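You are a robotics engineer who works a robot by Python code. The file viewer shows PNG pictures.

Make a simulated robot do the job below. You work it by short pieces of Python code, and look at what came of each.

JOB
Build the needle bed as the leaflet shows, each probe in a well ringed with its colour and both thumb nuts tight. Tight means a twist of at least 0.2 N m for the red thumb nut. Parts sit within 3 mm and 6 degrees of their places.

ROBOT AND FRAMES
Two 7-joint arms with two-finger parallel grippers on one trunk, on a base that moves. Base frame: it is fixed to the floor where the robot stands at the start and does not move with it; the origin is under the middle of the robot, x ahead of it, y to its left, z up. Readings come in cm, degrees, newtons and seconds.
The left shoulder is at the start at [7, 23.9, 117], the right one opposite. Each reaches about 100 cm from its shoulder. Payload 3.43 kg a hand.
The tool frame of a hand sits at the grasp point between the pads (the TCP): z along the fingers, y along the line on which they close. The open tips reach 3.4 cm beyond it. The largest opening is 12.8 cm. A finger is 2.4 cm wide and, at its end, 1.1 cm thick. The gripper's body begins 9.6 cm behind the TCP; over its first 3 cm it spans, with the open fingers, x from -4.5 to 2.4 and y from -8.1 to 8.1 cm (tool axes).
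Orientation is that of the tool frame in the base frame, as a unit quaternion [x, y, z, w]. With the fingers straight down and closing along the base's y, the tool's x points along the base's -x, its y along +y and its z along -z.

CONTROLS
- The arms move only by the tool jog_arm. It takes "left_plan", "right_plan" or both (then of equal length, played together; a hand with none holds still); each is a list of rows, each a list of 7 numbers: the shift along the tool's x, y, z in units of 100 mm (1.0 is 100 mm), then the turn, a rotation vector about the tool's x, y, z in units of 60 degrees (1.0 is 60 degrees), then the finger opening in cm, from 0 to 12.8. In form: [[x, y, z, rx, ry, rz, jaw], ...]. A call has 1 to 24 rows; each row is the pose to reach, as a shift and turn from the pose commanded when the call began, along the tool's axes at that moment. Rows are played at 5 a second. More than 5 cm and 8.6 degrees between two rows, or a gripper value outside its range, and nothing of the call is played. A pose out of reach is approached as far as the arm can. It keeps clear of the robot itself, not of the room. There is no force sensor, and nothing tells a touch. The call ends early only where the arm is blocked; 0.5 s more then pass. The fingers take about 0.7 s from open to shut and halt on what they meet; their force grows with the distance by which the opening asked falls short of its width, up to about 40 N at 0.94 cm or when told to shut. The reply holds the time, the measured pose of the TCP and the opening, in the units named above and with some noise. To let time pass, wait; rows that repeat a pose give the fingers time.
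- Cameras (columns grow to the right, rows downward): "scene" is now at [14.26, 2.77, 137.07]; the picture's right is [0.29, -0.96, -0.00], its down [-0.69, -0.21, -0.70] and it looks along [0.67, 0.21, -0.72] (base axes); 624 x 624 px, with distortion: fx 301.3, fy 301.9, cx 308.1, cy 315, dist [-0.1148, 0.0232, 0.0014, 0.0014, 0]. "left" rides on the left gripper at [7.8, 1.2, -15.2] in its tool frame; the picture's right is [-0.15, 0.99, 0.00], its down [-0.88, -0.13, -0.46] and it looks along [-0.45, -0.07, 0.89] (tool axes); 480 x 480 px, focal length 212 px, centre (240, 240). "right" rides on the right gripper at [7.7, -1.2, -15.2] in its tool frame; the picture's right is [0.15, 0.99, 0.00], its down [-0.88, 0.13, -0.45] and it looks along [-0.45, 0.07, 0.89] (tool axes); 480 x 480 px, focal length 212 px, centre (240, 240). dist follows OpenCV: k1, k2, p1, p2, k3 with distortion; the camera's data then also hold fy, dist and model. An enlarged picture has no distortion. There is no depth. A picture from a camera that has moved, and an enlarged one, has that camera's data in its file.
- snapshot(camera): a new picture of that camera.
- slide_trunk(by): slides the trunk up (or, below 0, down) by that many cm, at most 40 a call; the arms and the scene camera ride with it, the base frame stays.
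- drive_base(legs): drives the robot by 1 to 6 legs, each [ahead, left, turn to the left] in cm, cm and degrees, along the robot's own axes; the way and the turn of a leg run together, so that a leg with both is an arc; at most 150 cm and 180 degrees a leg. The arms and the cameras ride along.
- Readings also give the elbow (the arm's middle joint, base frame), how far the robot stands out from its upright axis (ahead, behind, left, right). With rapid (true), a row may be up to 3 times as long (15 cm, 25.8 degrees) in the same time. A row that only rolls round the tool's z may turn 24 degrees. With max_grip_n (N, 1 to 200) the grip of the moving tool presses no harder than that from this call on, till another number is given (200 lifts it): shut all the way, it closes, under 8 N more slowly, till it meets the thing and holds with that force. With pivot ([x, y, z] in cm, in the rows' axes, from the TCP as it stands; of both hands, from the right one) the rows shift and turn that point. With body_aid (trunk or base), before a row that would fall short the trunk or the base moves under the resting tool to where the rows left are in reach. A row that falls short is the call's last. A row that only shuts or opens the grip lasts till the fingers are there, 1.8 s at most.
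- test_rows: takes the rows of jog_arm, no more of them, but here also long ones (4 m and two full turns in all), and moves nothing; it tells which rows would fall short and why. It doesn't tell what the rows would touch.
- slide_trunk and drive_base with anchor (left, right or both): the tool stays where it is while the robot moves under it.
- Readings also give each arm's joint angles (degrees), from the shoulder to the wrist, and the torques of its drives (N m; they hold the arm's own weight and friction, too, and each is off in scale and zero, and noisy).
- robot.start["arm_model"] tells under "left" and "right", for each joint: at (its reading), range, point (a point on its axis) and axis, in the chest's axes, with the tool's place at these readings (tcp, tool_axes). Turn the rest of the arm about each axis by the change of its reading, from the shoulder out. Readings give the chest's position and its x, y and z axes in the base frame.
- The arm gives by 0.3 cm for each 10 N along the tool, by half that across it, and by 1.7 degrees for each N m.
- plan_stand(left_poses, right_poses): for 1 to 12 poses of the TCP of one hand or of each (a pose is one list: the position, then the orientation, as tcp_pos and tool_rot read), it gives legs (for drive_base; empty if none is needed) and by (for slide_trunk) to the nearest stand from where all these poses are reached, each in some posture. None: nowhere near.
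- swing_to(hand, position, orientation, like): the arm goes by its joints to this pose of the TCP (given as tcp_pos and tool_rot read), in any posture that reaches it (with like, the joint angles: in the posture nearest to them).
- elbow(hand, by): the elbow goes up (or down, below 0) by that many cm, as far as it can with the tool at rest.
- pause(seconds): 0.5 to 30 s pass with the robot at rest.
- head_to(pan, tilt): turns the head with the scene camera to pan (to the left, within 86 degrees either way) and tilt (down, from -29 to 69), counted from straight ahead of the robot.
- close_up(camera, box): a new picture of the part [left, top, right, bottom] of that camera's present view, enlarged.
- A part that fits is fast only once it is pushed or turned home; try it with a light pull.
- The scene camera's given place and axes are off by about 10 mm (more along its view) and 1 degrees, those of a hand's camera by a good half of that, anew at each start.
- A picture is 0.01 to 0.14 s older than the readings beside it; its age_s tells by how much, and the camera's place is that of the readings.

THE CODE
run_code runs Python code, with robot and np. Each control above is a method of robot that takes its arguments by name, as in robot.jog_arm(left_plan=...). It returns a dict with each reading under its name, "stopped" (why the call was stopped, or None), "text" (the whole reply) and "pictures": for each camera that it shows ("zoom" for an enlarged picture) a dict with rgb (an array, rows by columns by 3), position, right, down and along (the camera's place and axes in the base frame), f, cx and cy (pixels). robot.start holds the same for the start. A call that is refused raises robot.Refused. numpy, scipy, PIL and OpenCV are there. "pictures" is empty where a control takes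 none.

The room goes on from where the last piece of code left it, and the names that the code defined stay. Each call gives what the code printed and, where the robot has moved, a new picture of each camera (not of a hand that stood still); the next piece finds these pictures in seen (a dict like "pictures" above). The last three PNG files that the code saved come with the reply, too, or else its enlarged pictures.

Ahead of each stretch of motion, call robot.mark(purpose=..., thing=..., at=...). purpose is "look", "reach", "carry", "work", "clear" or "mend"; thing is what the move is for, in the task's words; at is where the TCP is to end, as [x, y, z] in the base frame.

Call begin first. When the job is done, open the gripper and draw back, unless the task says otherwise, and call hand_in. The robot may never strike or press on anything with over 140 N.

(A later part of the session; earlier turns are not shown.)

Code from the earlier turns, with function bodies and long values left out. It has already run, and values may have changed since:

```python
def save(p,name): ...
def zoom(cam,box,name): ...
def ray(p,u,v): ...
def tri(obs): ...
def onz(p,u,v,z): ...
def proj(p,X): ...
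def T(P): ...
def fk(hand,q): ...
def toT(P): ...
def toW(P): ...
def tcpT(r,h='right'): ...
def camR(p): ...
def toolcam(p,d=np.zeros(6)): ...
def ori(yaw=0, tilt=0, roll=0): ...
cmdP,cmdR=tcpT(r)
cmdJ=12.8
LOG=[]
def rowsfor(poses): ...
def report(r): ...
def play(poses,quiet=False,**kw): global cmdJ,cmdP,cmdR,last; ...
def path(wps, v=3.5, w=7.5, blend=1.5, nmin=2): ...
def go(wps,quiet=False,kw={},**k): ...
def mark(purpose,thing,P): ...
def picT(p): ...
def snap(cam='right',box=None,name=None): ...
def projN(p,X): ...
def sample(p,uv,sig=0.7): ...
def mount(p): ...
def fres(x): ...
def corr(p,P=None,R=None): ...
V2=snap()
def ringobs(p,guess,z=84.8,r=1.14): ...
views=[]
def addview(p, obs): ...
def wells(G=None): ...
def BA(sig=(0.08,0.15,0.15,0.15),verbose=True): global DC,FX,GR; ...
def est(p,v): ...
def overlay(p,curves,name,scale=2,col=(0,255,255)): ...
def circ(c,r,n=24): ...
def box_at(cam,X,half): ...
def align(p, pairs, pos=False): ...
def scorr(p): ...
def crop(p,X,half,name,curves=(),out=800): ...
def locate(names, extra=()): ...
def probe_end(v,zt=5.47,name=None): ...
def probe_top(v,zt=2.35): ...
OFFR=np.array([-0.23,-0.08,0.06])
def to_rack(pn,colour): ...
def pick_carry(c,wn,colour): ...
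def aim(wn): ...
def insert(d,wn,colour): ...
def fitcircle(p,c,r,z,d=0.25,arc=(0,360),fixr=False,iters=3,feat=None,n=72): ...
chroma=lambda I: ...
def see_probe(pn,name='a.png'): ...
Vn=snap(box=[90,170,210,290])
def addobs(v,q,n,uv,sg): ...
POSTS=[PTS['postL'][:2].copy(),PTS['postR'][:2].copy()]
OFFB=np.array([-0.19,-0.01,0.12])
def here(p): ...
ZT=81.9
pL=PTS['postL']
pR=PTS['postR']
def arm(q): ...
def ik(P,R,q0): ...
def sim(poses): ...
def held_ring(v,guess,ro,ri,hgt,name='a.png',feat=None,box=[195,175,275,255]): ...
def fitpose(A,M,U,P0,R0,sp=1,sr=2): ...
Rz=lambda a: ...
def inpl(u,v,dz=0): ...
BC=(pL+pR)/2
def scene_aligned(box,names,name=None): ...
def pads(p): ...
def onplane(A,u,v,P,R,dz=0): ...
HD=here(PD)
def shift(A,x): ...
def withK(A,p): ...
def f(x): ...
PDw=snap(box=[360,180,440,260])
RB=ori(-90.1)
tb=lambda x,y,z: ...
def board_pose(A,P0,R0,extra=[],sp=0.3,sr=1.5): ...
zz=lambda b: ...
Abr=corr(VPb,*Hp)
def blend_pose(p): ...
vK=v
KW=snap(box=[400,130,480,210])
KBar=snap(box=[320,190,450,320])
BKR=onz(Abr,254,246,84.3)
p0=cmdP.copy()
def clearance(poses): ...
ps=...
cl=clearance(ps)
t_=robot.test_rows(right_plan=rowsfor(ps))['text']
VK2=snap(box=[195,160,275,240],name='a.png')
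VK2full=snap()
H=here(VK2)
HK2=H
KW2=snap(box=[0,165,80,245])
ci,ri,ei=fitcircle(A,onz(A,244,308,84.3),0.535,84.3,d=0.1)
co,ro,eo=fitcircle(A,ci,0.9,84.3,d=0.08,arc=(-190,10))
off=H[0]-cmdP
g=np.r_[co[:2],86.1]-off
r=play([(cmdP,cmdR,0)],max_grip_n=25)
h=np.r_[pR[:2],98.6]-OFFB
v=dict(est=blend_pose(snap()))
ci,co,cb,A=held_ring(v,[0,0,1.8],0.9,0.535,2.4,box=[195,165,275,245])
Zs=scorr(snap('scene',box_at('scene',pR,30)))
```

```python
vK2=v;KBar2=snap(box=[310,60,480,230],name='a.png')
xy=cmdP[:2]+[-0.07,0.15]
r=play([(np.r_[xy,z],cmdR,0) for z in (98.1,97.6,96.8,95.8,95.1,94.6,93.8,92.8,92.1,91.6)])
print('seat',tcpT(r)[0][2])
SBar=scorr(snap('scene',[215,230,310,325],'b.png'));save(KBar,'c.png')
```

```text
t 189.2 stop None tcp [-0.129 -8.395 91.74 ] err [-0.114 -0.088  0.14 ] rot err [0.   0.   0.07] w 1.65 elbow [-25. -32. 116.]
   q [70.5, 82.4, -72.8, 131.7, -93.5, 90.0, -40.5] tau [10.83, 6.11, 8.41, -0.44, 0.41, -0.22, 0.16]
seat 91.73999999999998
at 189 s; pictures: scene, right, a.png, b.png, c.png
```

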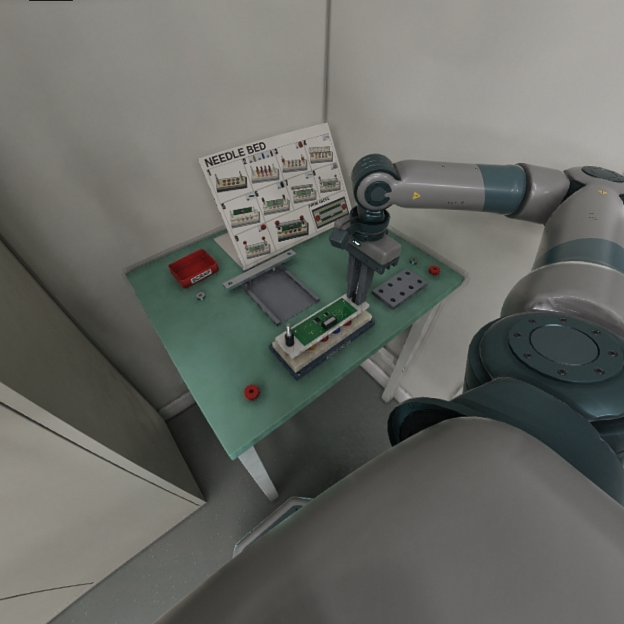

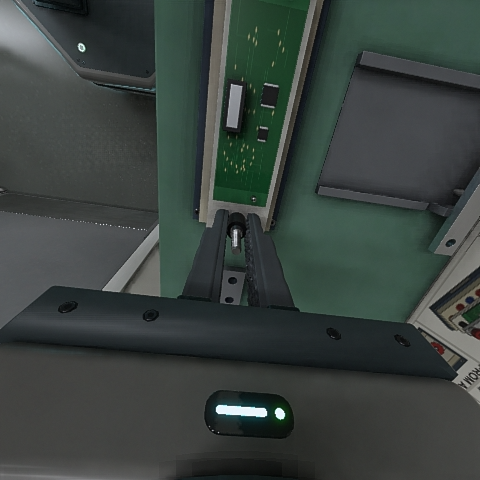

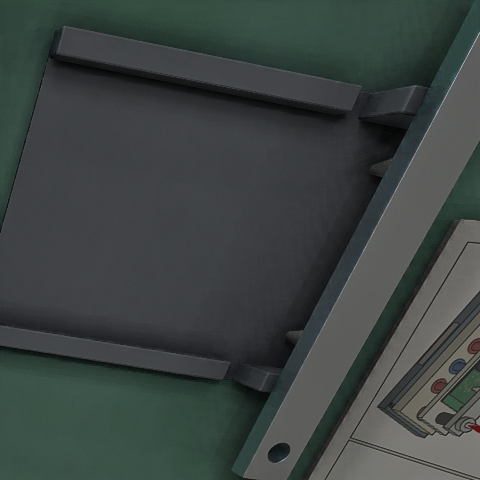

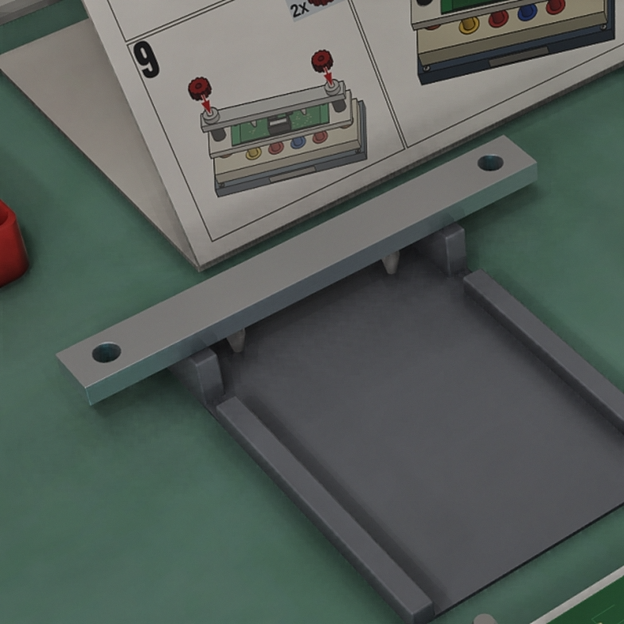

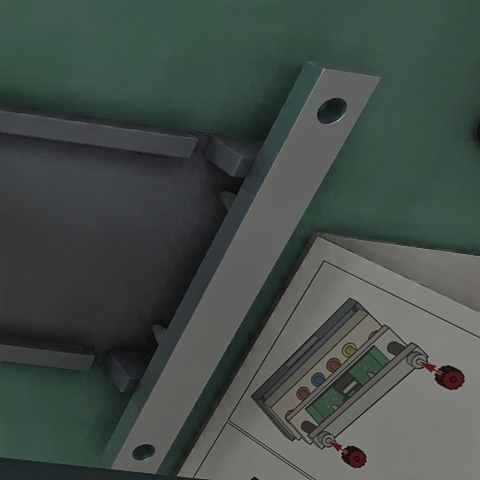

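```python
A=est(KBar,vK);A2=est(KBar2,vK2);B=SBar
bl,e=tri([(A,332,111),(B,106,352)]);print(bl,e)
br,e=tri([(A,144,452),(A2,279,452),(B,490,162)]);print(br,e,np.linalg.norm(bl-br))
print('LB',tri([(A,381,77),(B,55,354)]),'LF',tri([(A,323,68),(B,85,386)]),'LFbot',tri([(A,305,61),(B,92,406)]),'RF',tri([(A2,243,475),(B,538,161)]))
print('pusher',tri([(A,222,194),(B,238,352)]),tri([(A2,371,170),(B,238,352)]),tri([(A2,286,337),(B,392,273)]))
print('leaflet corner',tri([(A,318,233),(B,199,268)]))
print('shoulder z',[ (z,fitcircle(est(snap(box=[195,190,275,270]),dict(est=here(snap()))),pR,0.5,z,d=0.1,arc=(40,140),fixr=True)) for z in (90.7,)])
```

```text
[24.58 10.14 85.94] [0.01, 0.01]
[25.24 -8.53 85.2 ] [0.04, 0.03, 0.07] 18.696312470645115
LB (array([25.76, 11.68, 85.88]), [0.01, 0.01]) LF (array([22.99, 11.8 , 86.38]), [0.0, 0.0]) LFbot (array([23.52, 11.61, 84.79]), [0.03, 0.03]) RF (array([23.49, -9.82, 85.75]), [0.01, 0.01])
pusher (array([25.16,  4.55, 82.1 ]), [0.01, 0.01]) (array([25.28,  4.48, 81.97]), [0.01, 0.01]) (array([25.36, -3.26, 81.87]), [0.03, 0.03])
leaflet corner (array([30.67,  3.15, 82.04]), [0.08, 0.08])
shoulder z [(90.7, (array([-0.072, -8.426, 90.7  ]), 0.5, 0.017759955082421786))]
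at 189 s; pictures: 365_zoom.png
```

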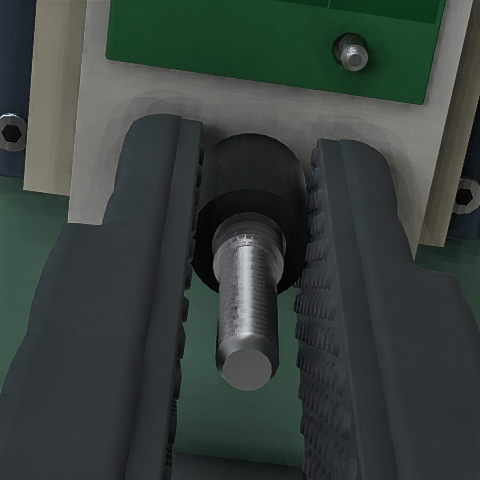

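```python
for z in (85.2,85.4,85.6):
    a=onz(A,332,111,z);b=onz(A,144,452,z);b2=onz(A2,279,452,z);sa=onz(B,106,352,z);sb_=onz(B,490,162,z);print(z,a,b,b2,sa,sb_,np.linalg.norm(a-b).round(2),np.linalg.norm(sa-sb_).round(2))
BARC=(onz(A,332,111,85.4)+onz(A,144,452,85.4))/2
mark('clear','second black spacer',np.r_[pR[:2],99])
play([(cmdP+[0,0,0.1],cmdR,2.5)],quiet=True);p0=cmdP.copy()
mark('reach','clamp bar',np.r_[BARC[:2],87.7])
ps=path([(np.r_[p0[:2],99.2],cmdR,2.6),([8,-6,99.3],RB,3.2),(np.r_[BARC[:2]+[-1.5,-0.5],96],RB,4),(np.r_[BARC[:2],93.5]-OFFB,RB,4)],v=3.8,blend=1);cl=clearance(ps);print(cl,len(ps));assert cl>0.4
play(ps)
VB=snap(box=[140,90,340,290],name='a.png');VBfull=snap()
snap('scene',[270,270,380,380],'b.png');
```

```text
85.2 [25.264  9.952 85.2  ] [25.226 -8.47  85.2  ] [25.191 -8.508 85.2  ] [25.333  9.864 85.2  ] [25.293 -8.605 85.2  ] 18.42 18.47
85.4 [25.081 10.005 85.4  ] [25.043 -8.288 85.4  ] [25.007 -8.455 85.4  ] [25.124  9.936 85.4  ] [25.084 -8.462 85.4  ] 18.29 18.4
85.6 [24.897 10.058 85.6  ] [24.86  -8.107 85.6  ] [24.823 -8.401 85.6  ] [24.915 10.008 85.6  ] [24.876 -8.318 85.6  ] 18.16 18.33
0.7 12
t 193.1 stop None tcp [24.972  0.818 93.53 ] err [-0.28  -0.051  0.15 ] rot err [ 0.06  0.15 -0.03] w 3.96 elbow [ -3. -19. 113.]
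   q [81.1, 47.6, -76.0, 89.6, -96.0, 97.2, -48.5] tau [25.59, 2.17, 9.61, 0.45, 0.19, -0.03, 0.2]
at 193 s; pictures: scene, right, a.png, b.png
```

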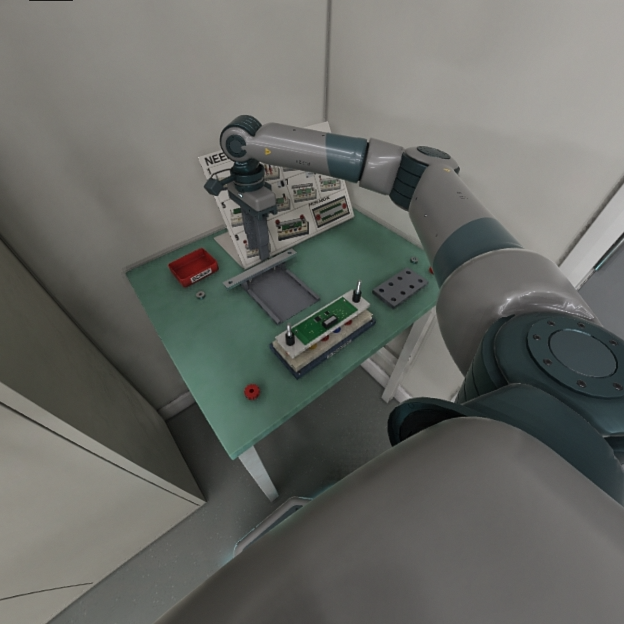

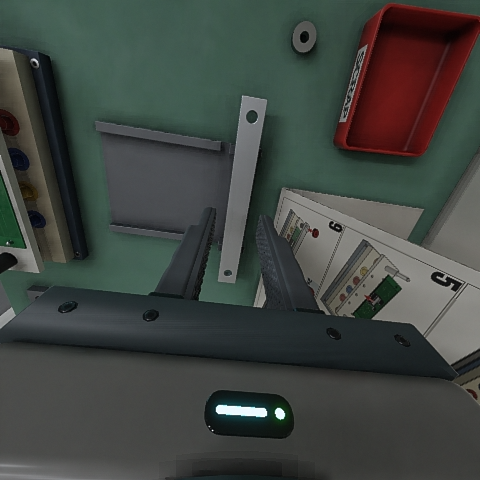

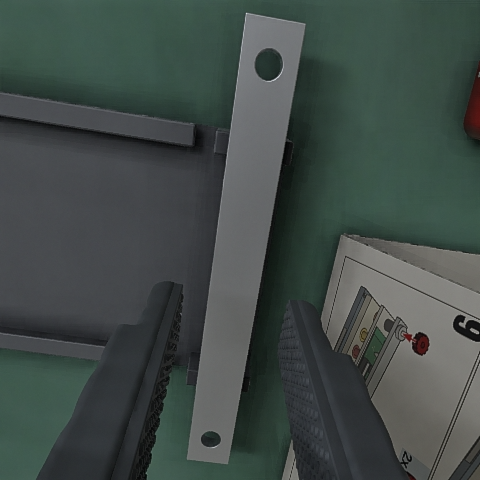

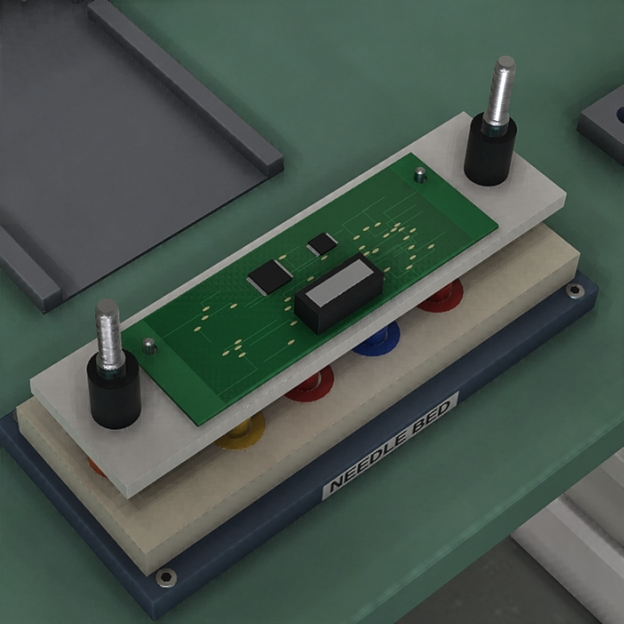

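```python
HB=here(VB);A=corr(VB,*HB)
VBw=snap(box=[265,0,345,80]);VB1=snap(box=[212,80,292,160]);VB2=snap(box=[190,220,270,300])
for z in (85.2,85.3,85.4):
    a,ra,ea=fitcircle(corr(VB1,*HB),onz(A,269,64,z),0.535,z,d=0.08);b,rb,eb=fitcircle(corr(VB2,*HB),onz(A,211,439,z),0.535,z,d=0.08);print(z,a,round(ra,3),round(ea,3),b,round(rb,3),round(eb,3),np.linalg.norm(a-b))
print(tri([(A,269,64),(est(KBar,vK),332,111)]),tri([(A,211,439),(est(KBar2,vK2),279,452)]))
z=85.3
print([onz(A,*u,z) for u in((246,13),(306,23),(187,459),(228,463))])
Ak=est(KBar,vK);print('thickness',[ (zz_,onz(Ak,305,61,zz_)) for zz_ in (84.2,84.3,84.4)],onz(Ak,323,68,85.3))
B=scene_aligned([270,270,380,380],['Fy1','Fr2','Fb3','Fr4'])
overlay(B,[circ(np.r_[p_[:2],z_],0.9) for p_ in(pL,pR) for z_ in (87.69,90.09)],'a.png',scale=1.6);save(VB1,'b.png');save(VBw,'c.png')
```

```text
85.2 [25.16  9.94 85.2 ] 0.572 0.003 [25.106 -8.568 85.2  ] 0.549 0.005 18.507672740223036
85.3 [25.156  9.933 85.3  ] 0.569 0.003 [25.101 -8.496 85.3  ] 0.547 0.005 18.429287656936648
85.4 [25.151  9.927 85.4  ] 0.567 0.003 [25.097 -8.424 85.4  ] 0.545 0.005 18.35092821105416
(array([25.17,  9.97, 85.3 ]), [0.01, 0.01]) (array([25.11, -8.48, 85.28]), [0.0, 0.0])
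[array([23.993, 11.496, 85.3  ]), array([26.343, 11.524, 85.3  ]), array([ 23.922, -10.042,  85.3  ]), array([26.285, -9.994, 85.3  ])]
thickness [(84.2, array([24.042, 11.509, 84.2  ])), (84.3, array([23.957, 11.529, 84.3  ])), (84.4, array([23.873, 11.55 , 84.4  ]))] [23.933 11.574 85.3  ]
scene aligned on ['Fy1', 'Fr2', 'Fb3', 'Fr4'] [-0.     0.001  0.001] 0.34
at 193 s; pictures: a.png, b.png, c.png
```

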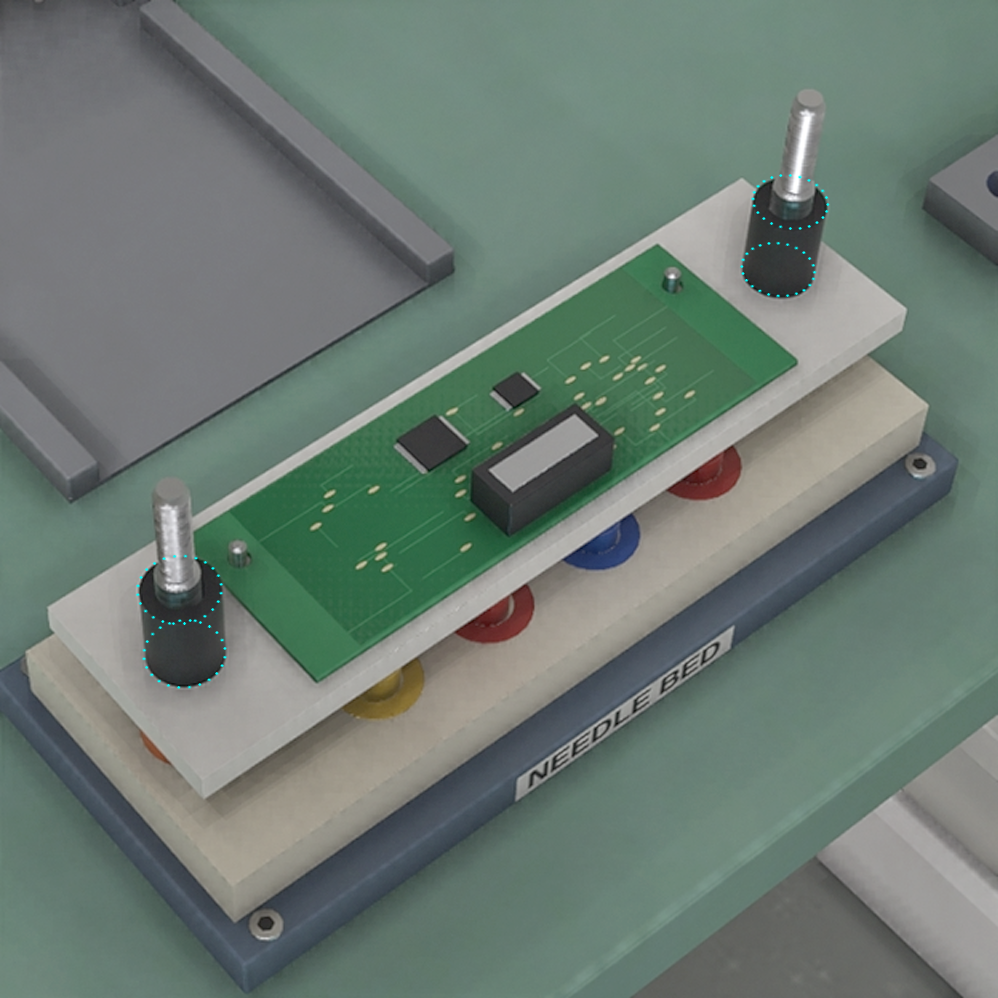

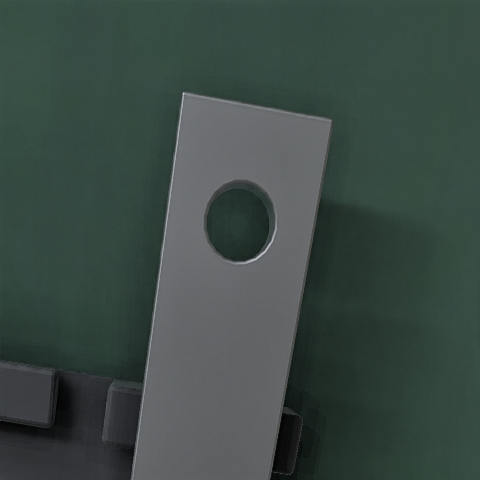

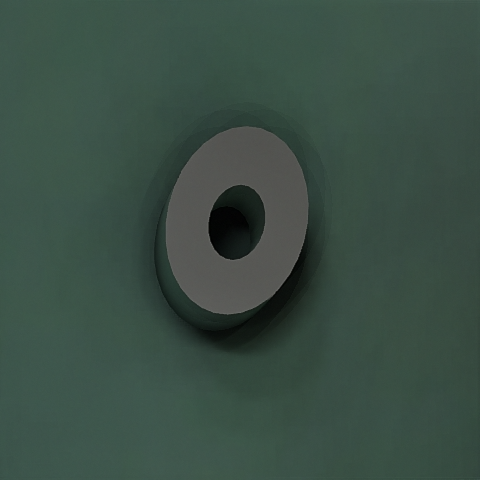

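```python
off=HB[0]-cmdP;print(off);RB=ori(-90.17)
g=np.array([25.13,0.72,87.45])-off;mark('reach','clamp bar',g+off)
play(path([(g+[0,0,3],RB,3.8),(g,RB,3.5)],v=2,blend=0.5),quiet=True)
r=play([(cmdP,cmdR,0)],max_grip_n=35)
assert 2.1<r['right_gripper_width']<2.5
h=np.r_[BC[:2],97.45]-OFFB+[0,0.05,0];mark('carry','clamp bar',np.r_[BC[:2],93.2])
go([(g+[0,0,3.5],RB,0),([10,0.8,98.4],RB,0),(h+[0,0,0.9],RB,0),(h,RB,0)],v=3.2,blend=1)
VC=snap(box=[215,65,295,145],name='a.png');VCf=snap(box=[130,70,360,300],name='c.png')
snap('scene',[260,245,390,375],'b.png');
```

```text
[-0.243 -0.072  0.166]
t 195.8 stop None tcp [25.156  0.71  87.43 ] err [-0.217 -0.082  0.146] rot err [-0.05  0.1   0.14] w 2.31 elbow [ -3. -19. 111.]
   q [76.2, 47.1, -77.4, 88.2, -99.4, 92.0, -49.5] tau [26.47, 2.47, 9.6, 0.17, 0.17, 0.19, 0.16]
t 198.6 stop None tcp [-0.073  0.739 97.5  ] err [-0.133 -0.067  0.17 ] rot err [-0.05  0.1   0.14] w 2.31 elbow [-16. -29. 116.]
   q [83.4, 69.9, -73.4, 137.2, -83.9, 98.8, -22.0] tau [14.72, 1.75, 8.04, -1.7, 0.2, -0.06, 0.19]
at 199 s; pictures: scene, right, a.png, c.png, b.png
```

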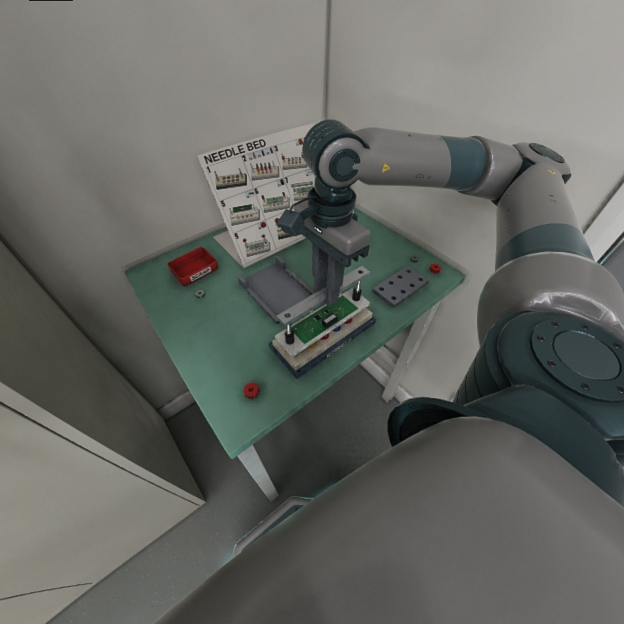

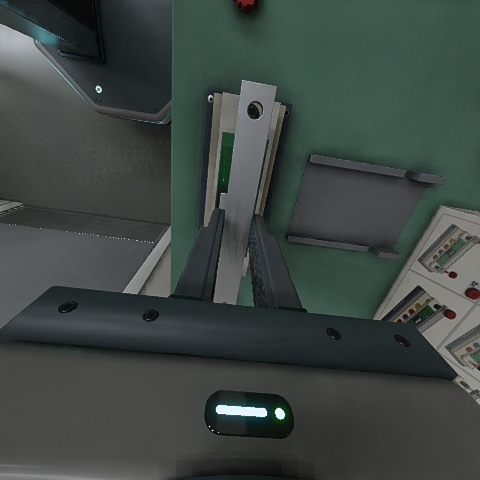

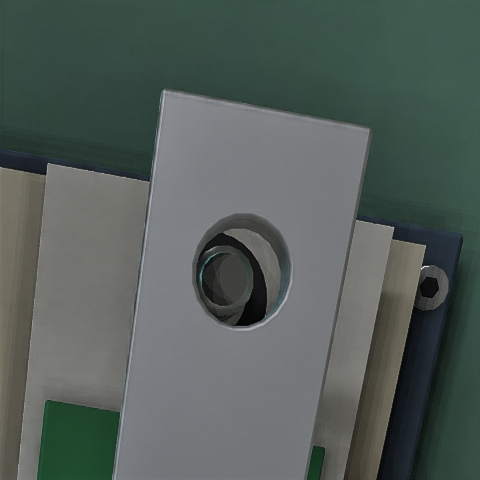

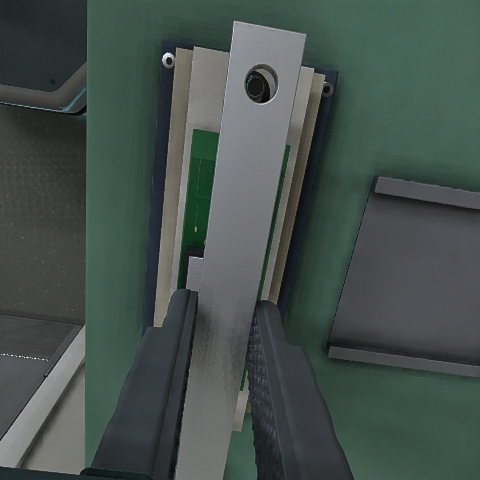

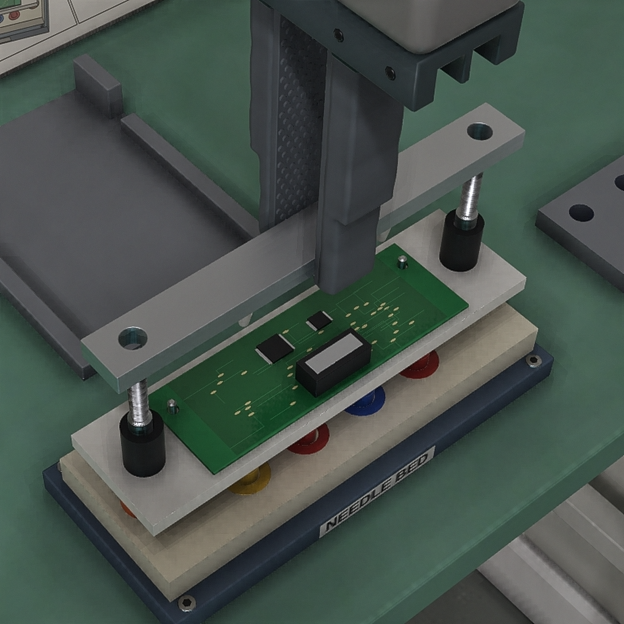

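```python
H=blend_pose(VC);A=corr(VC,*H);zt=H[0][2]-2.13
hc,hr,e=fitcircle(A,onz(A,243,271,zt),0.57,zt,d=0.06);pt=onz(A,232,278,pL[2]);print(hc,hr,e,pt,hc-pt)
crop(A,hc,70,'a.png',[circ(hc,hr),circ(pt,0.298)],out=700)
Af=corr(VCf,*H);e1=[onz(Af,*u,zt) for u in((234,21),(176,478))];print(e1,np.degrees(np.arctan2(e1[1][0]-e1[0][0],e1[0][1]-e1[1][1])))
B=scene_aligned([260,245,390,375],['Fy1','Fr2','Fb3','Fr4'])
for p_ in (pL,pR):
    c_,r_,e=fitcircle(B,p_+[0.1,0,0],0.56,zt,d=0.2);print(c_-p_,r_,e)
overlay(B,[circ(np.r_[p_[:2],z_],r_) for p_ in(pL,pR) for z_,r_ in ((90.09,.9),(zt,.56))],'b.png',scale=1.6)
```

```text
[-0.065  9.911 95.362] 0.5666593585650266 0.006741466194763179 [-0.083  9.972 93.59 ] [ 0.018 -0.061  1.773]
[array([-1.251, 11.464, 95.362]), array([-1.286, -7.72 , 95.362])] -0.10249810094304868
scene aligned on ['Fy1', 'Fr2', 'Fb3', 'Fr4'] [-0.001  0.    -0.002] 0.33
[ 0.14  -0.019  1.773] 0.5475326553059592 0.004786194295138602
[ 0.165 -0.077  1.846] 0.547579211000257 0.0060993959607947845
at 199 s; pictures: a.png, b.png
```

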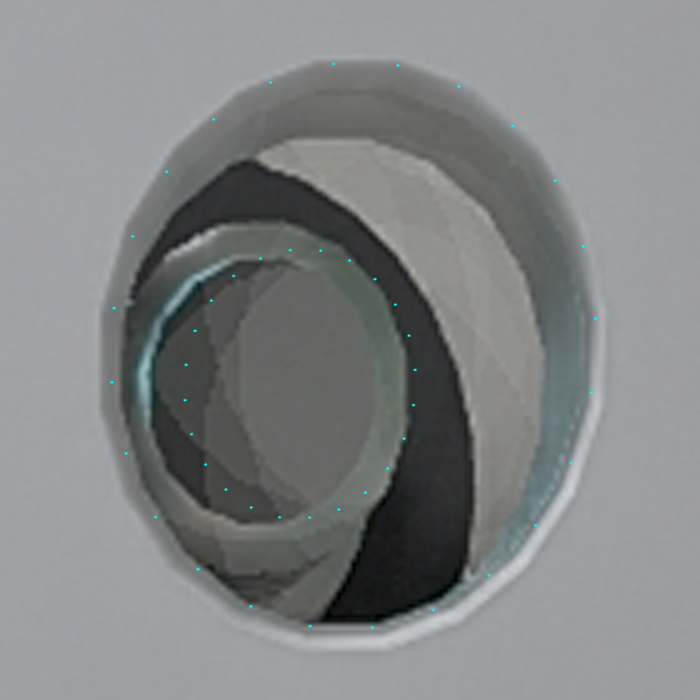

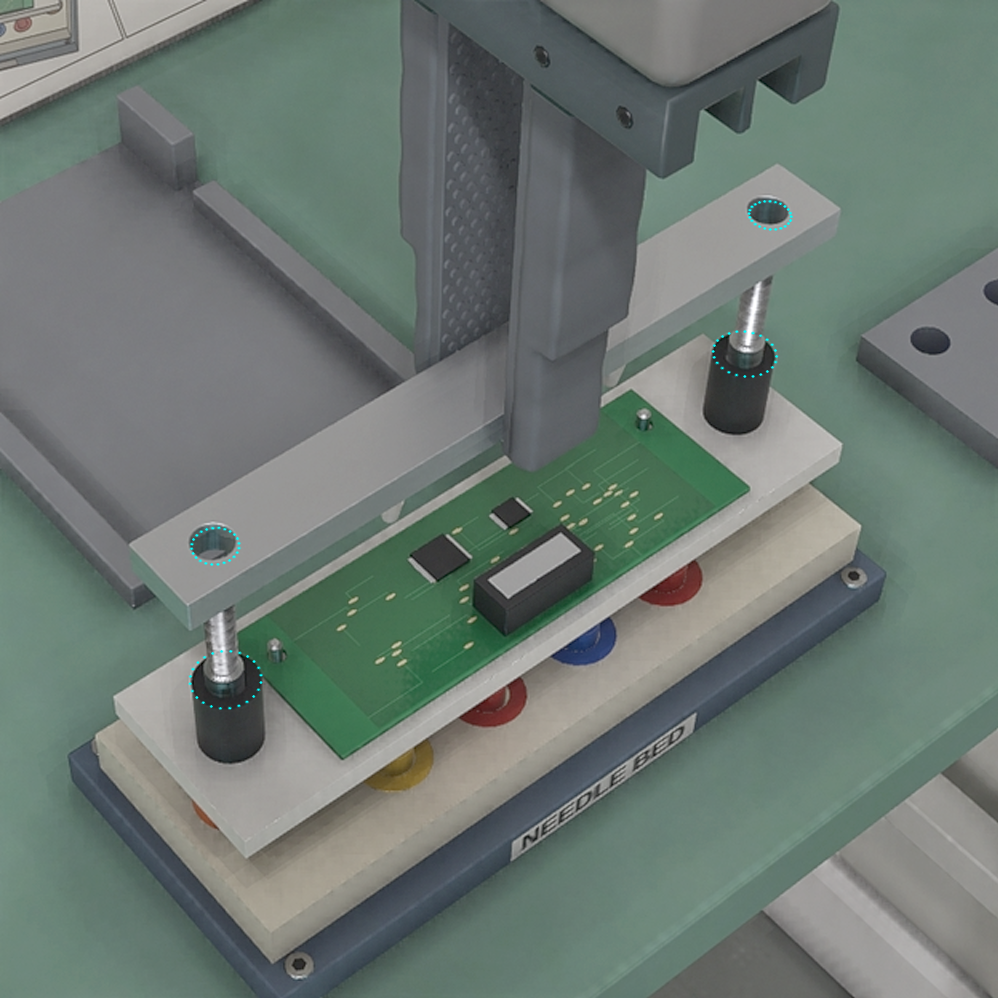

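```python
xy=cmdP[:2]+[-0.11,0.055];z0=cmdP[2];zz=lambda b:z0+(b-94.36)
r=play([(np.r_[xy,zz(b)],RB,0) for b in (93.95,93.45,92.7,91.8,91.15,90.7,90.3,89.85)])
snap('scene',[270,270,380,380],'b.png');VD=snap(box=[215,65,295,145],name='a.png')
Aw=corr(VBw,*HB);X,e=tri([(Aw,237,221),(est(KW,vK),*(np.array([445.5,169.5])-[400,130])*6),(corr(PDw,*HD),*(np.array([402.5,219])-[360,180])*6)]);print('washer',X,e)
for z in (82.6,82.7,82.8):
    co,ro,eo=fitcircle(Aw,X,1.15,z,d=0.12);ci,ri,ei=fitcircle(Aw,co,0.43,z,d=0.08);cb,_,eb=fitcircle(Aw,co,ro,ZT,d=0.15,arc=(215,280),fixr=True);print(z,co,round(ro,3),round(eo,3),ci,round(ri,3),cb,round(eb,3))
```

```text
t 200.5 stop None tcp [-0.139  0.664 93.3  ] err [-0.089 -0.198  0.48 ] rot err [0.   0.   0.04] w 2.31 elbow [-16. -29. 114.]
   q [77.8, 70.4, -75.7, 137.9, -90.7, 94.9, -22.5] tau [12.28, 3.22, 6.41, -0.67, 0.48, -0.03, -0.02]
washer [29.01 17.21 82.47] [0.06, 0.09, 0.08]
82.6 [29.022 17.201 82.6  ] 1.105 0.002 [29.021 17.203 82.6  ] 0.438 [29.008 17.17  81.9  ] 0.003
82.7 [29.002 17.168 82.7  ] 1.101 0.002 [29.002 17.169 82.7  ] 0.436 [29.006 17.166 81.9  ] 0.003
82.8 [28.983 17.134 82.8  ] 1.097 0.002 [28.983 17.136 82.8  ] 0.435 [29.004 17.162 81.9  ] 0.002
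at 200 s; pictures: scene, right, b.png, a.png
```

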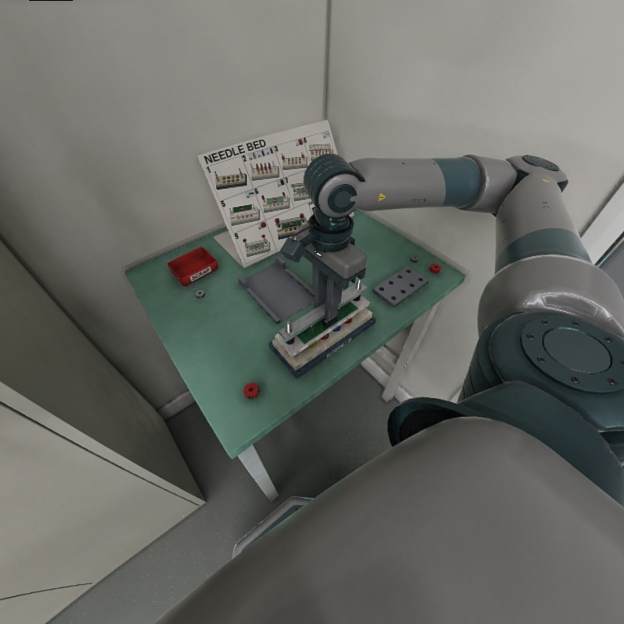

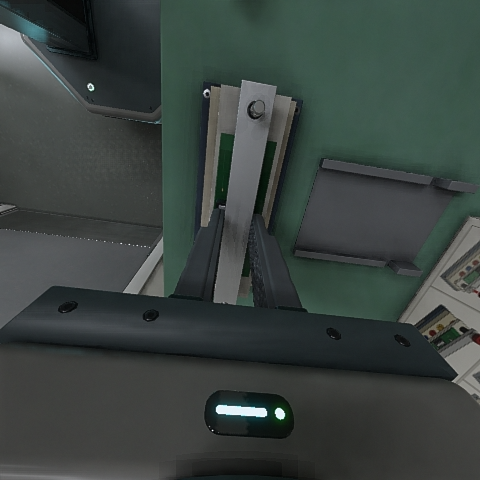

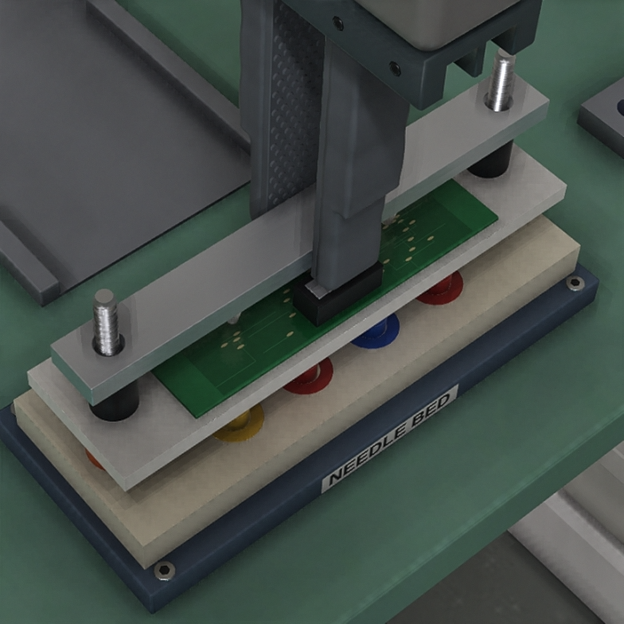

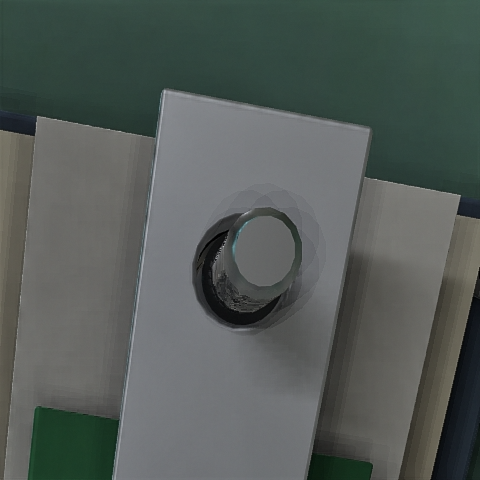

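```python
WL=np.array([29.0,17.17])
mark('clear','clamp bar',cmdP+[0,0,3.5])
play([(cmdP+[0,0,0.25],cmdR,3.3)],quiet=True);p0=cmdP.copy()
mark('reach','washer',np.r_[WL,85.45])
ps=path([(np.r_[p0[:2],96.8],cmdR,3.3),([9,4,97],RB,3.4),(np.r_[WL+[-1.5,-1],92.5],RB,3.4),(np.r_[WL,90]-OFFB,RB,3.4)],v=3.8,blend=0.8);cl=clearance(ps);print(cl,len(ps));assert cl>0.4
print(np.array([p_[0] for p_ in ps[:4]]))
assert ps[1][0][2]>95.2 or abs(ps[1][0][0]-p0[0])<0.3
play(ps)
VW=snap(box=[195,160,275,240],name='a.png')
snap('scene',[270,270,380,380],'b.png');
```

```text
5.98 12
[[-0.05   0.861 94.936]
 [ 1.715  1.473 96.839]
 [ 5.24   2.696 96.917]
 [ 8.749  3.944 96.968]]
t 203.9 stop None tcp [28.987 17.097 90.08 ] err [-0.203 -0.083  0.2  ] rot err [-0.14  0.31  0.04] w 3.35 elbow [  5.  -7. 112.]
   q [81.8, 28.7, -80.3, 80.5, -98.0, 94.5, -38.5] tau [29.29, 0.62, 9.18, 0.23, 0.21, -0.07, 0.23]
at 204 s; pictures: scene, right, a.png, b.png
```

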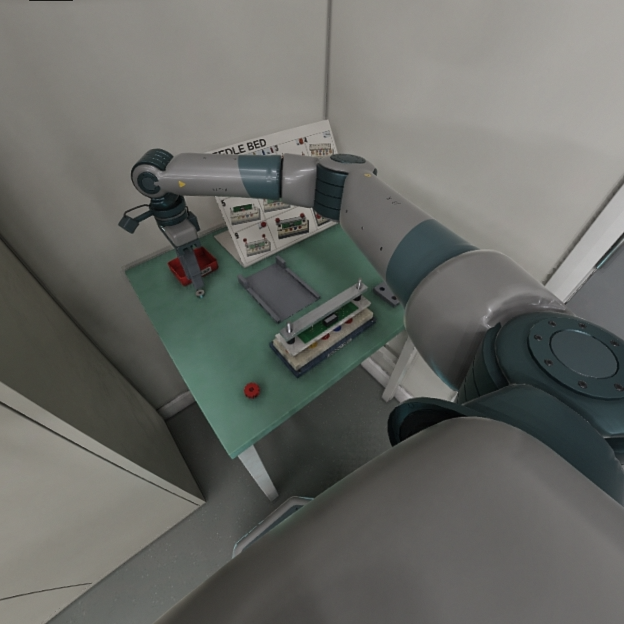

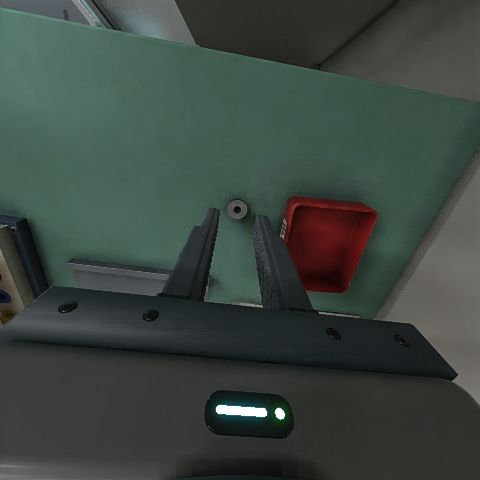

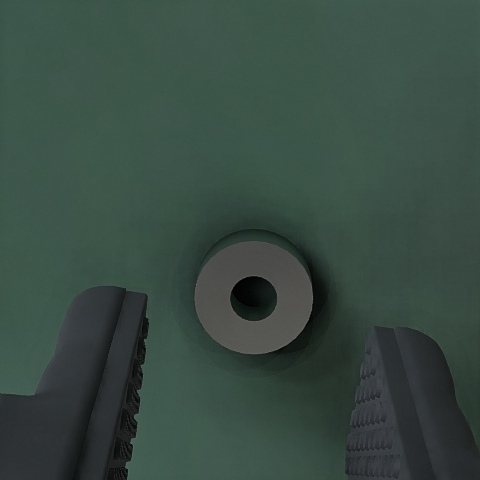

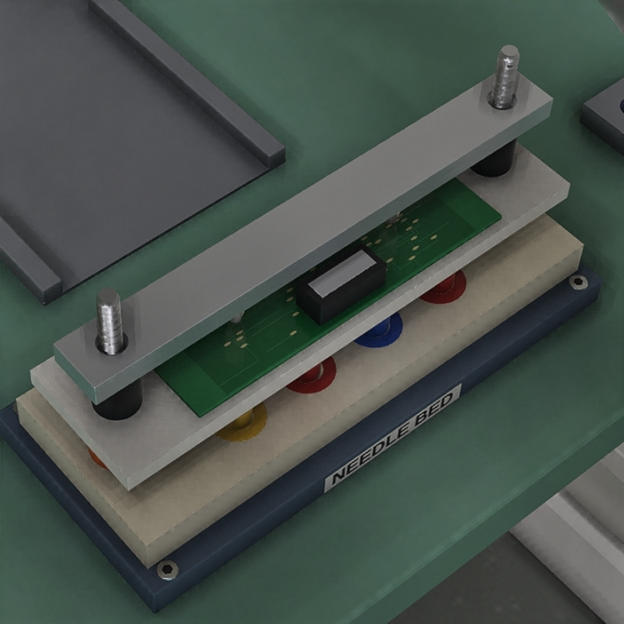

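```python
def pick_washer(V,u,R):
    H=here(V);A=corr(V,*H)
    co,ro,eo=fitcircle(A,onz(A,*u,82.7),1.1,82.7,d=0.1);ci,ri,ei=fitcircle(A,co,0.435,82.7,d=0.08);print(co,ro,eo,ci,ri)
    off=H[0]-cmdP;print(off)
    g=np.r_[ci[:2],85.47]-off;mark('reach','washer',g+off)
    play(path([(g+[0,0,2.5],R,3.3),(g,R,3.1)],v=1.8,blend=0.5),quiet=True)
    r=play([(cmdP,cmdR,0)],max_grip_n=25)
    assert 1.95<r['right_gripper_width']<2.3
    return g
g=pick_washer(VW,(254,298),RB)
h=np.r_[pL[:2],97.6]-OFFB+[-0.03,0.08,0];mark('carry','washer',np.r_[pL[:2],94.7])
go([(g+[0,0,3],RB,0),([8,12,98.6],RB,0),(h+[0,0,0.9],RB,0),(h,RB,0)],v=3.6,blend=1)
v=dict(est=blend_pose(snap()));print(v['est'][0]-cmdP)
ci,co,cb,A=held_ring(v,[0,0,2.76],1.1,0.435,0.8,box=[197,175,277,255]);print(ci-pL,cb-pL)
crop(A,ci-[0,0,0.5],100,'a.png',[circ(ci,0.435),circ(cb,1.1),circ(pL,0.298)],out=800)
Zs=scorr(snap('scene',box_at('scene',pL,30)));crop(Zs,pL,150,'b.png',[circ(cb,1.1),circ(ci,0.435),circ(pL,0.3,12),circ(np.r_[pL[:2],91.1],0.56,12)],out=700)
```

```text
[29.053 17.087 82.7  ] 1.0988071697183512 0.002479517751043936 [29.052 17.086 82.7  ] 0.43446421984612754
[-0.167 -0.082  0.165]
t 206.5 stop None tcp [29.104 17.14  85.54 ] err [-0.115 -0.028  0.235] rot err [-0.05  0.1   0.14] w 2.07 elbow [  5.  -7. 110.]
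   q [78.4, 28.5, -81.6, 79.6, -100.6, 90.8, -39.1] tau [29.15, 0.96, 9.74, 0.63, 0.18, -0.08, 0.17]
t 209.5 stop None tcp [-0.243  9.857 97.65 ] err [-0.279 -0.192  0.17 ] rot err [0.06 0.15 0.14] w 2.07 elbow [ -7. -23. 115.]
   q [83.8, 55.1, -73.4, 139.8, -83.5, 100.0, -4.6] tau [18.01, 1.21, 7.27, -1.48, 0.22, -0.09, 0.18]
[-0.189 -0.128  0.147]
hole [-0.153  9.92  94.867] r 0.434 0.0049 outer [-0.153  9.922 94.867] 0.0035 bottom [-0.166  9.923 94.067] 0.0031 in tool [-0.002  0.004  2.76 ]
[-0.029 -0.039  1.278] [-0.042 -0.037  0.478]
at 210 s; pictures: scene, right, a.png, b.png
```

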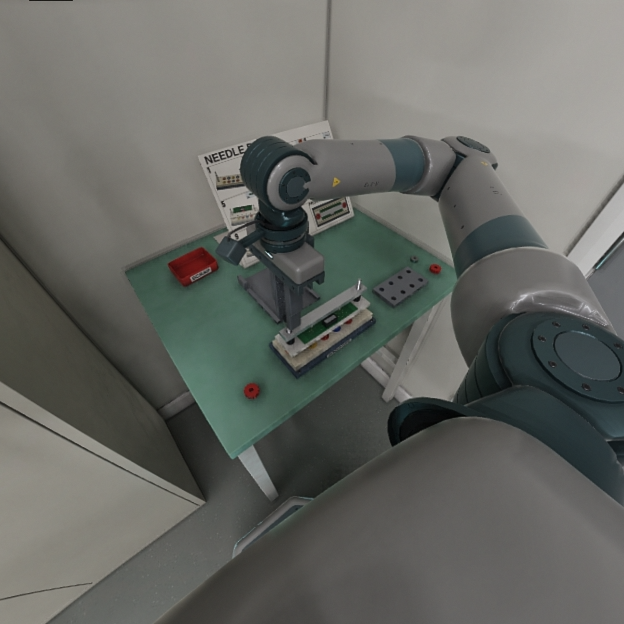

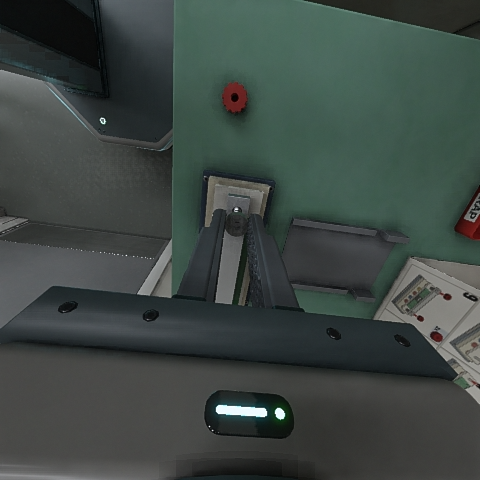

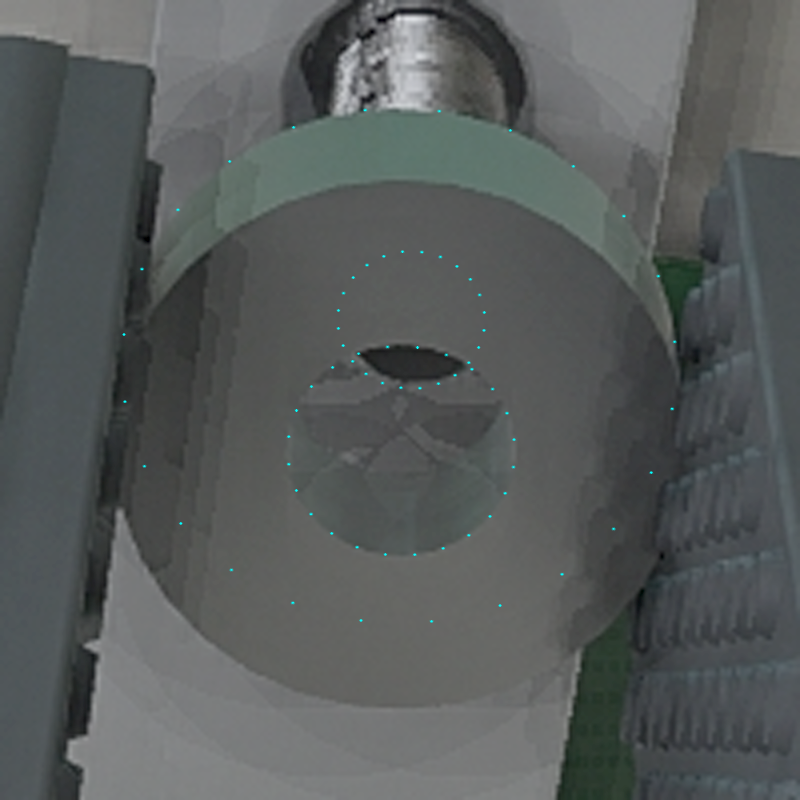

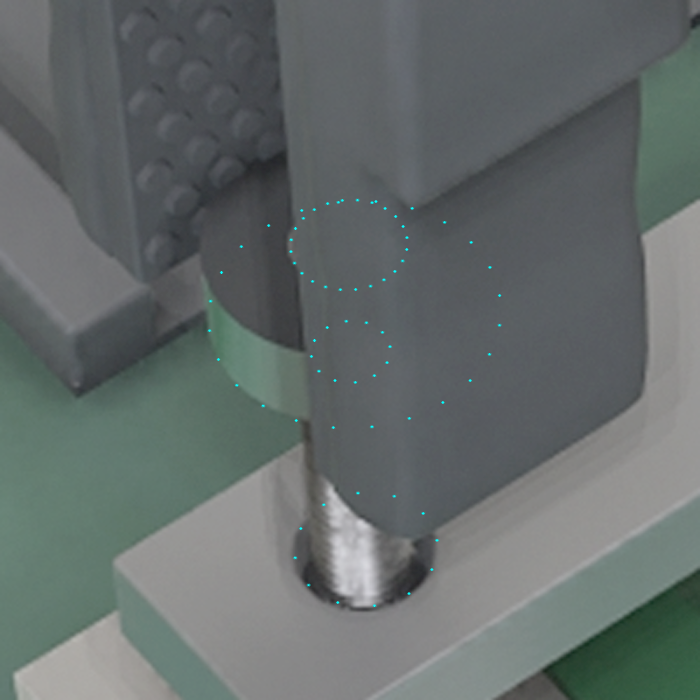

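```python
vW=v;NL1=snap(box=[195,58,275,138])
xy=cmdP[:2]+[0.03,0.06];z0=cmdP[2];zz=lambda b:z0+(b-94.067)
r=play([(np.r_[xy,zz(b)],RB,0) for b in (93.8,93.5,93.1,92.4,91.7,91.25,90.95)])
snap('scene',box_at('scene',pL-[0,0,1],35),'b.png')
for cp,cr,rr in LOG:
    if cp[1]<-28 and cp[2]>88: print(cp.round(1),'elbow',toT(rr['right_elbow']).round(1),'right extent Y',round(toT(rr['robot x, y, heading'][:2]+[0])[1]-rr['stands out'][3],1))
Ak=corr(KW2,*HK2);save(KW2,'a.png')
Af=corr(VK2full,*HK2);print('table edge',onz(Af,0,247,ZT),onz(Af,250,275,ZT))
Av=corr(Vn,*here(Vn));save(Vn,'c.png')
print('wall from floor',[onz(corr(V2,*views[2]['est']),*u,z) for u,z in (((186,100),8),((180,100),0))],[onz(est(V2,views[2]),*u,ZT) for u in((21,112),(62,285))])
```

```text
t 211.2 stop None tcp [-0.263  9.941 94.75 ] err [-0.329 -0.169  0.387] rot err [-0.05  0.1   0.14] w 2.07 elbow [ -7. -23. 113.]
   q [80.1, 55.1, -75.2, 140.1, -88.6, 98.6, -4.9] tau [16.61, 1.33, 7.17, -0.63, 0.42, -0.44, 0.16]
[  1.  -30.1  91.2] elbow [-33.1 -32.8 116.6] right extent Y -38.7
[ -3.  -30.   91.2] elbow [-36.9 -32.5 119. ] right extent Y -38.6
[ 14.  -28.7  91.4] elbow [-20.2 -30.6 115.1] right extent Y -37.1
[ 26.5 -33.1  91.2] elbow [ -5.9 -22.3 114.3] right extent Y -37.9
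table edge [ -3.497 -43.517  81.9  ] [ 29.774 -43.262  81.9  ]
wall from floor [array([-18.946, -42.43 ,   8.   ]), array([-19.182, -46.665,   0.   ])] [array([ -9.629, -42.91 ,  81.9  ]), array([ 12.85, -43.76,  81.9 ])]
at 211 s; pictures: scene, right, b.png, a.png, c.png
```

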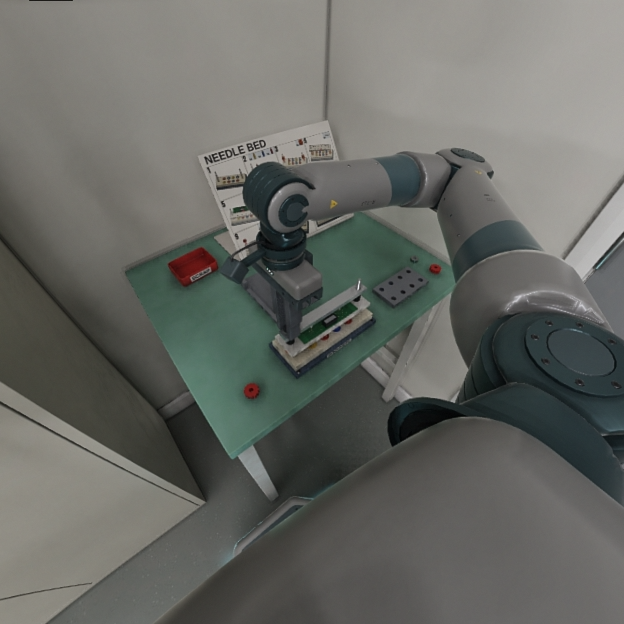

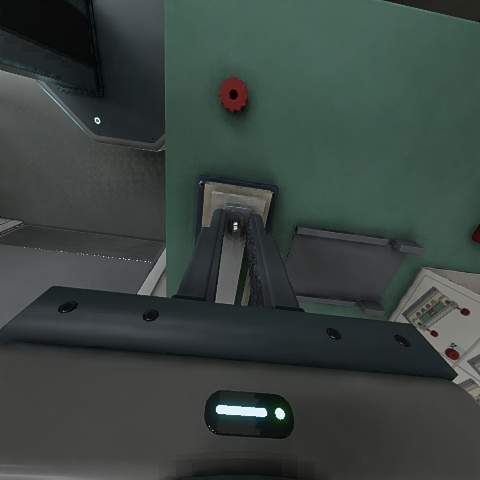

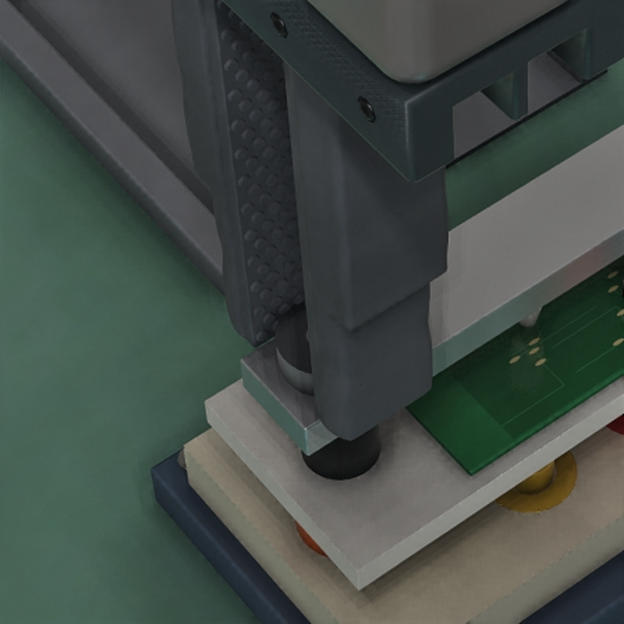

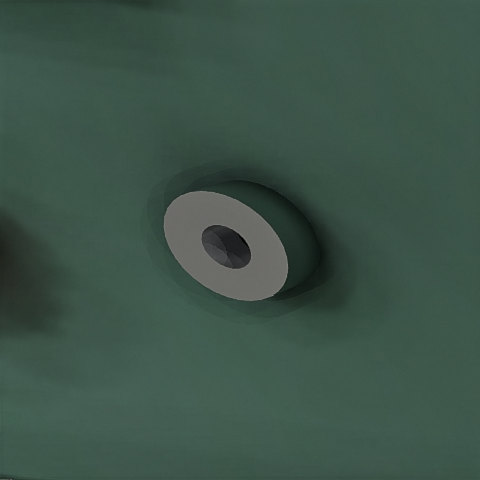

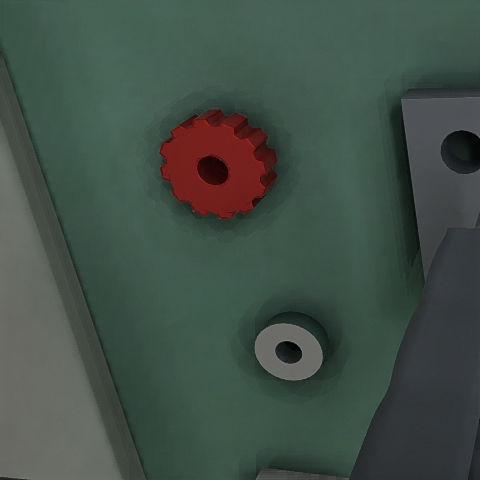

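```python
WR=onz(Av,289,352,82.7);print(WR,onz(Ak,226,246,82.7));NR=onz(Av,212,170,83.2);print('nut R',NR,'edge',onz(Av,70,250,ZT))
mark('clear','washer',cmdP+[0,0,4])
play([(cmdP+[0,0,0.2],cmdR,3.0)],quiet=True);p0=cmdP.copy()
mark('reach','second washer',np.r_[WR[:2],85.45])
ps=path([(np.r_[p0[:2],99.4],cmdR,3.1),([3,-12,99.2],RB,3.3),(np.r_[WR[:2]+[0,2],93],RB,3.3),(np.r_[WR[:2],90]-OFFR,RB,3.3)],v=3.8,blend=0.8);cl=clearance(ps);print(cl,len(ps));assert cl>0.4
o=sim(ps);print(o[-1][0].round(0),min(x[2][3][1] for x in o))
t_=robot.test_rows(right_plan=rowsfor(ps))['text'];assert 'every row' in t_
r=play(ps);print('right extent',toT(r['robot x, y, heading'][:2]+[0])[1]-r['stands out'][3])
VW2=snap(box=[195,160,275,240],name='a.png');NR1=snap(box=[140,160,220,240],name='c.png')
snap('scene',[270,270,380,380],'b.png');
```

```text
[  3.529 -36.56   82.7  ] [  3.609 -36.566  82.7  ]
nut R [ -2.961 -37.391  83.2  ] edge [  0.012 -43.123  81.9  ]
0.98 16
[ 72.  89. -78.  87. -90.  84. -91.] -32.59883938138913
t 216.3 stop None tcp [  3.456 -36.448  89.89 ] err [-0.303  0.032 -0.05 ] rot err [-0.05  0.1   0.14] w 3.27 elbow [-30. -33. 117.]
   q [69.9, 90.1, -74.7, 88.6, -89.9, 85.0, -90.9] tau [10.7, 8.15, 10.01, -0.95, 0.22, 0.07, 0.21]
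right extent -41.22841184149424
at 216 s; pictures: scene, right, a.png, c.png, b.png
```

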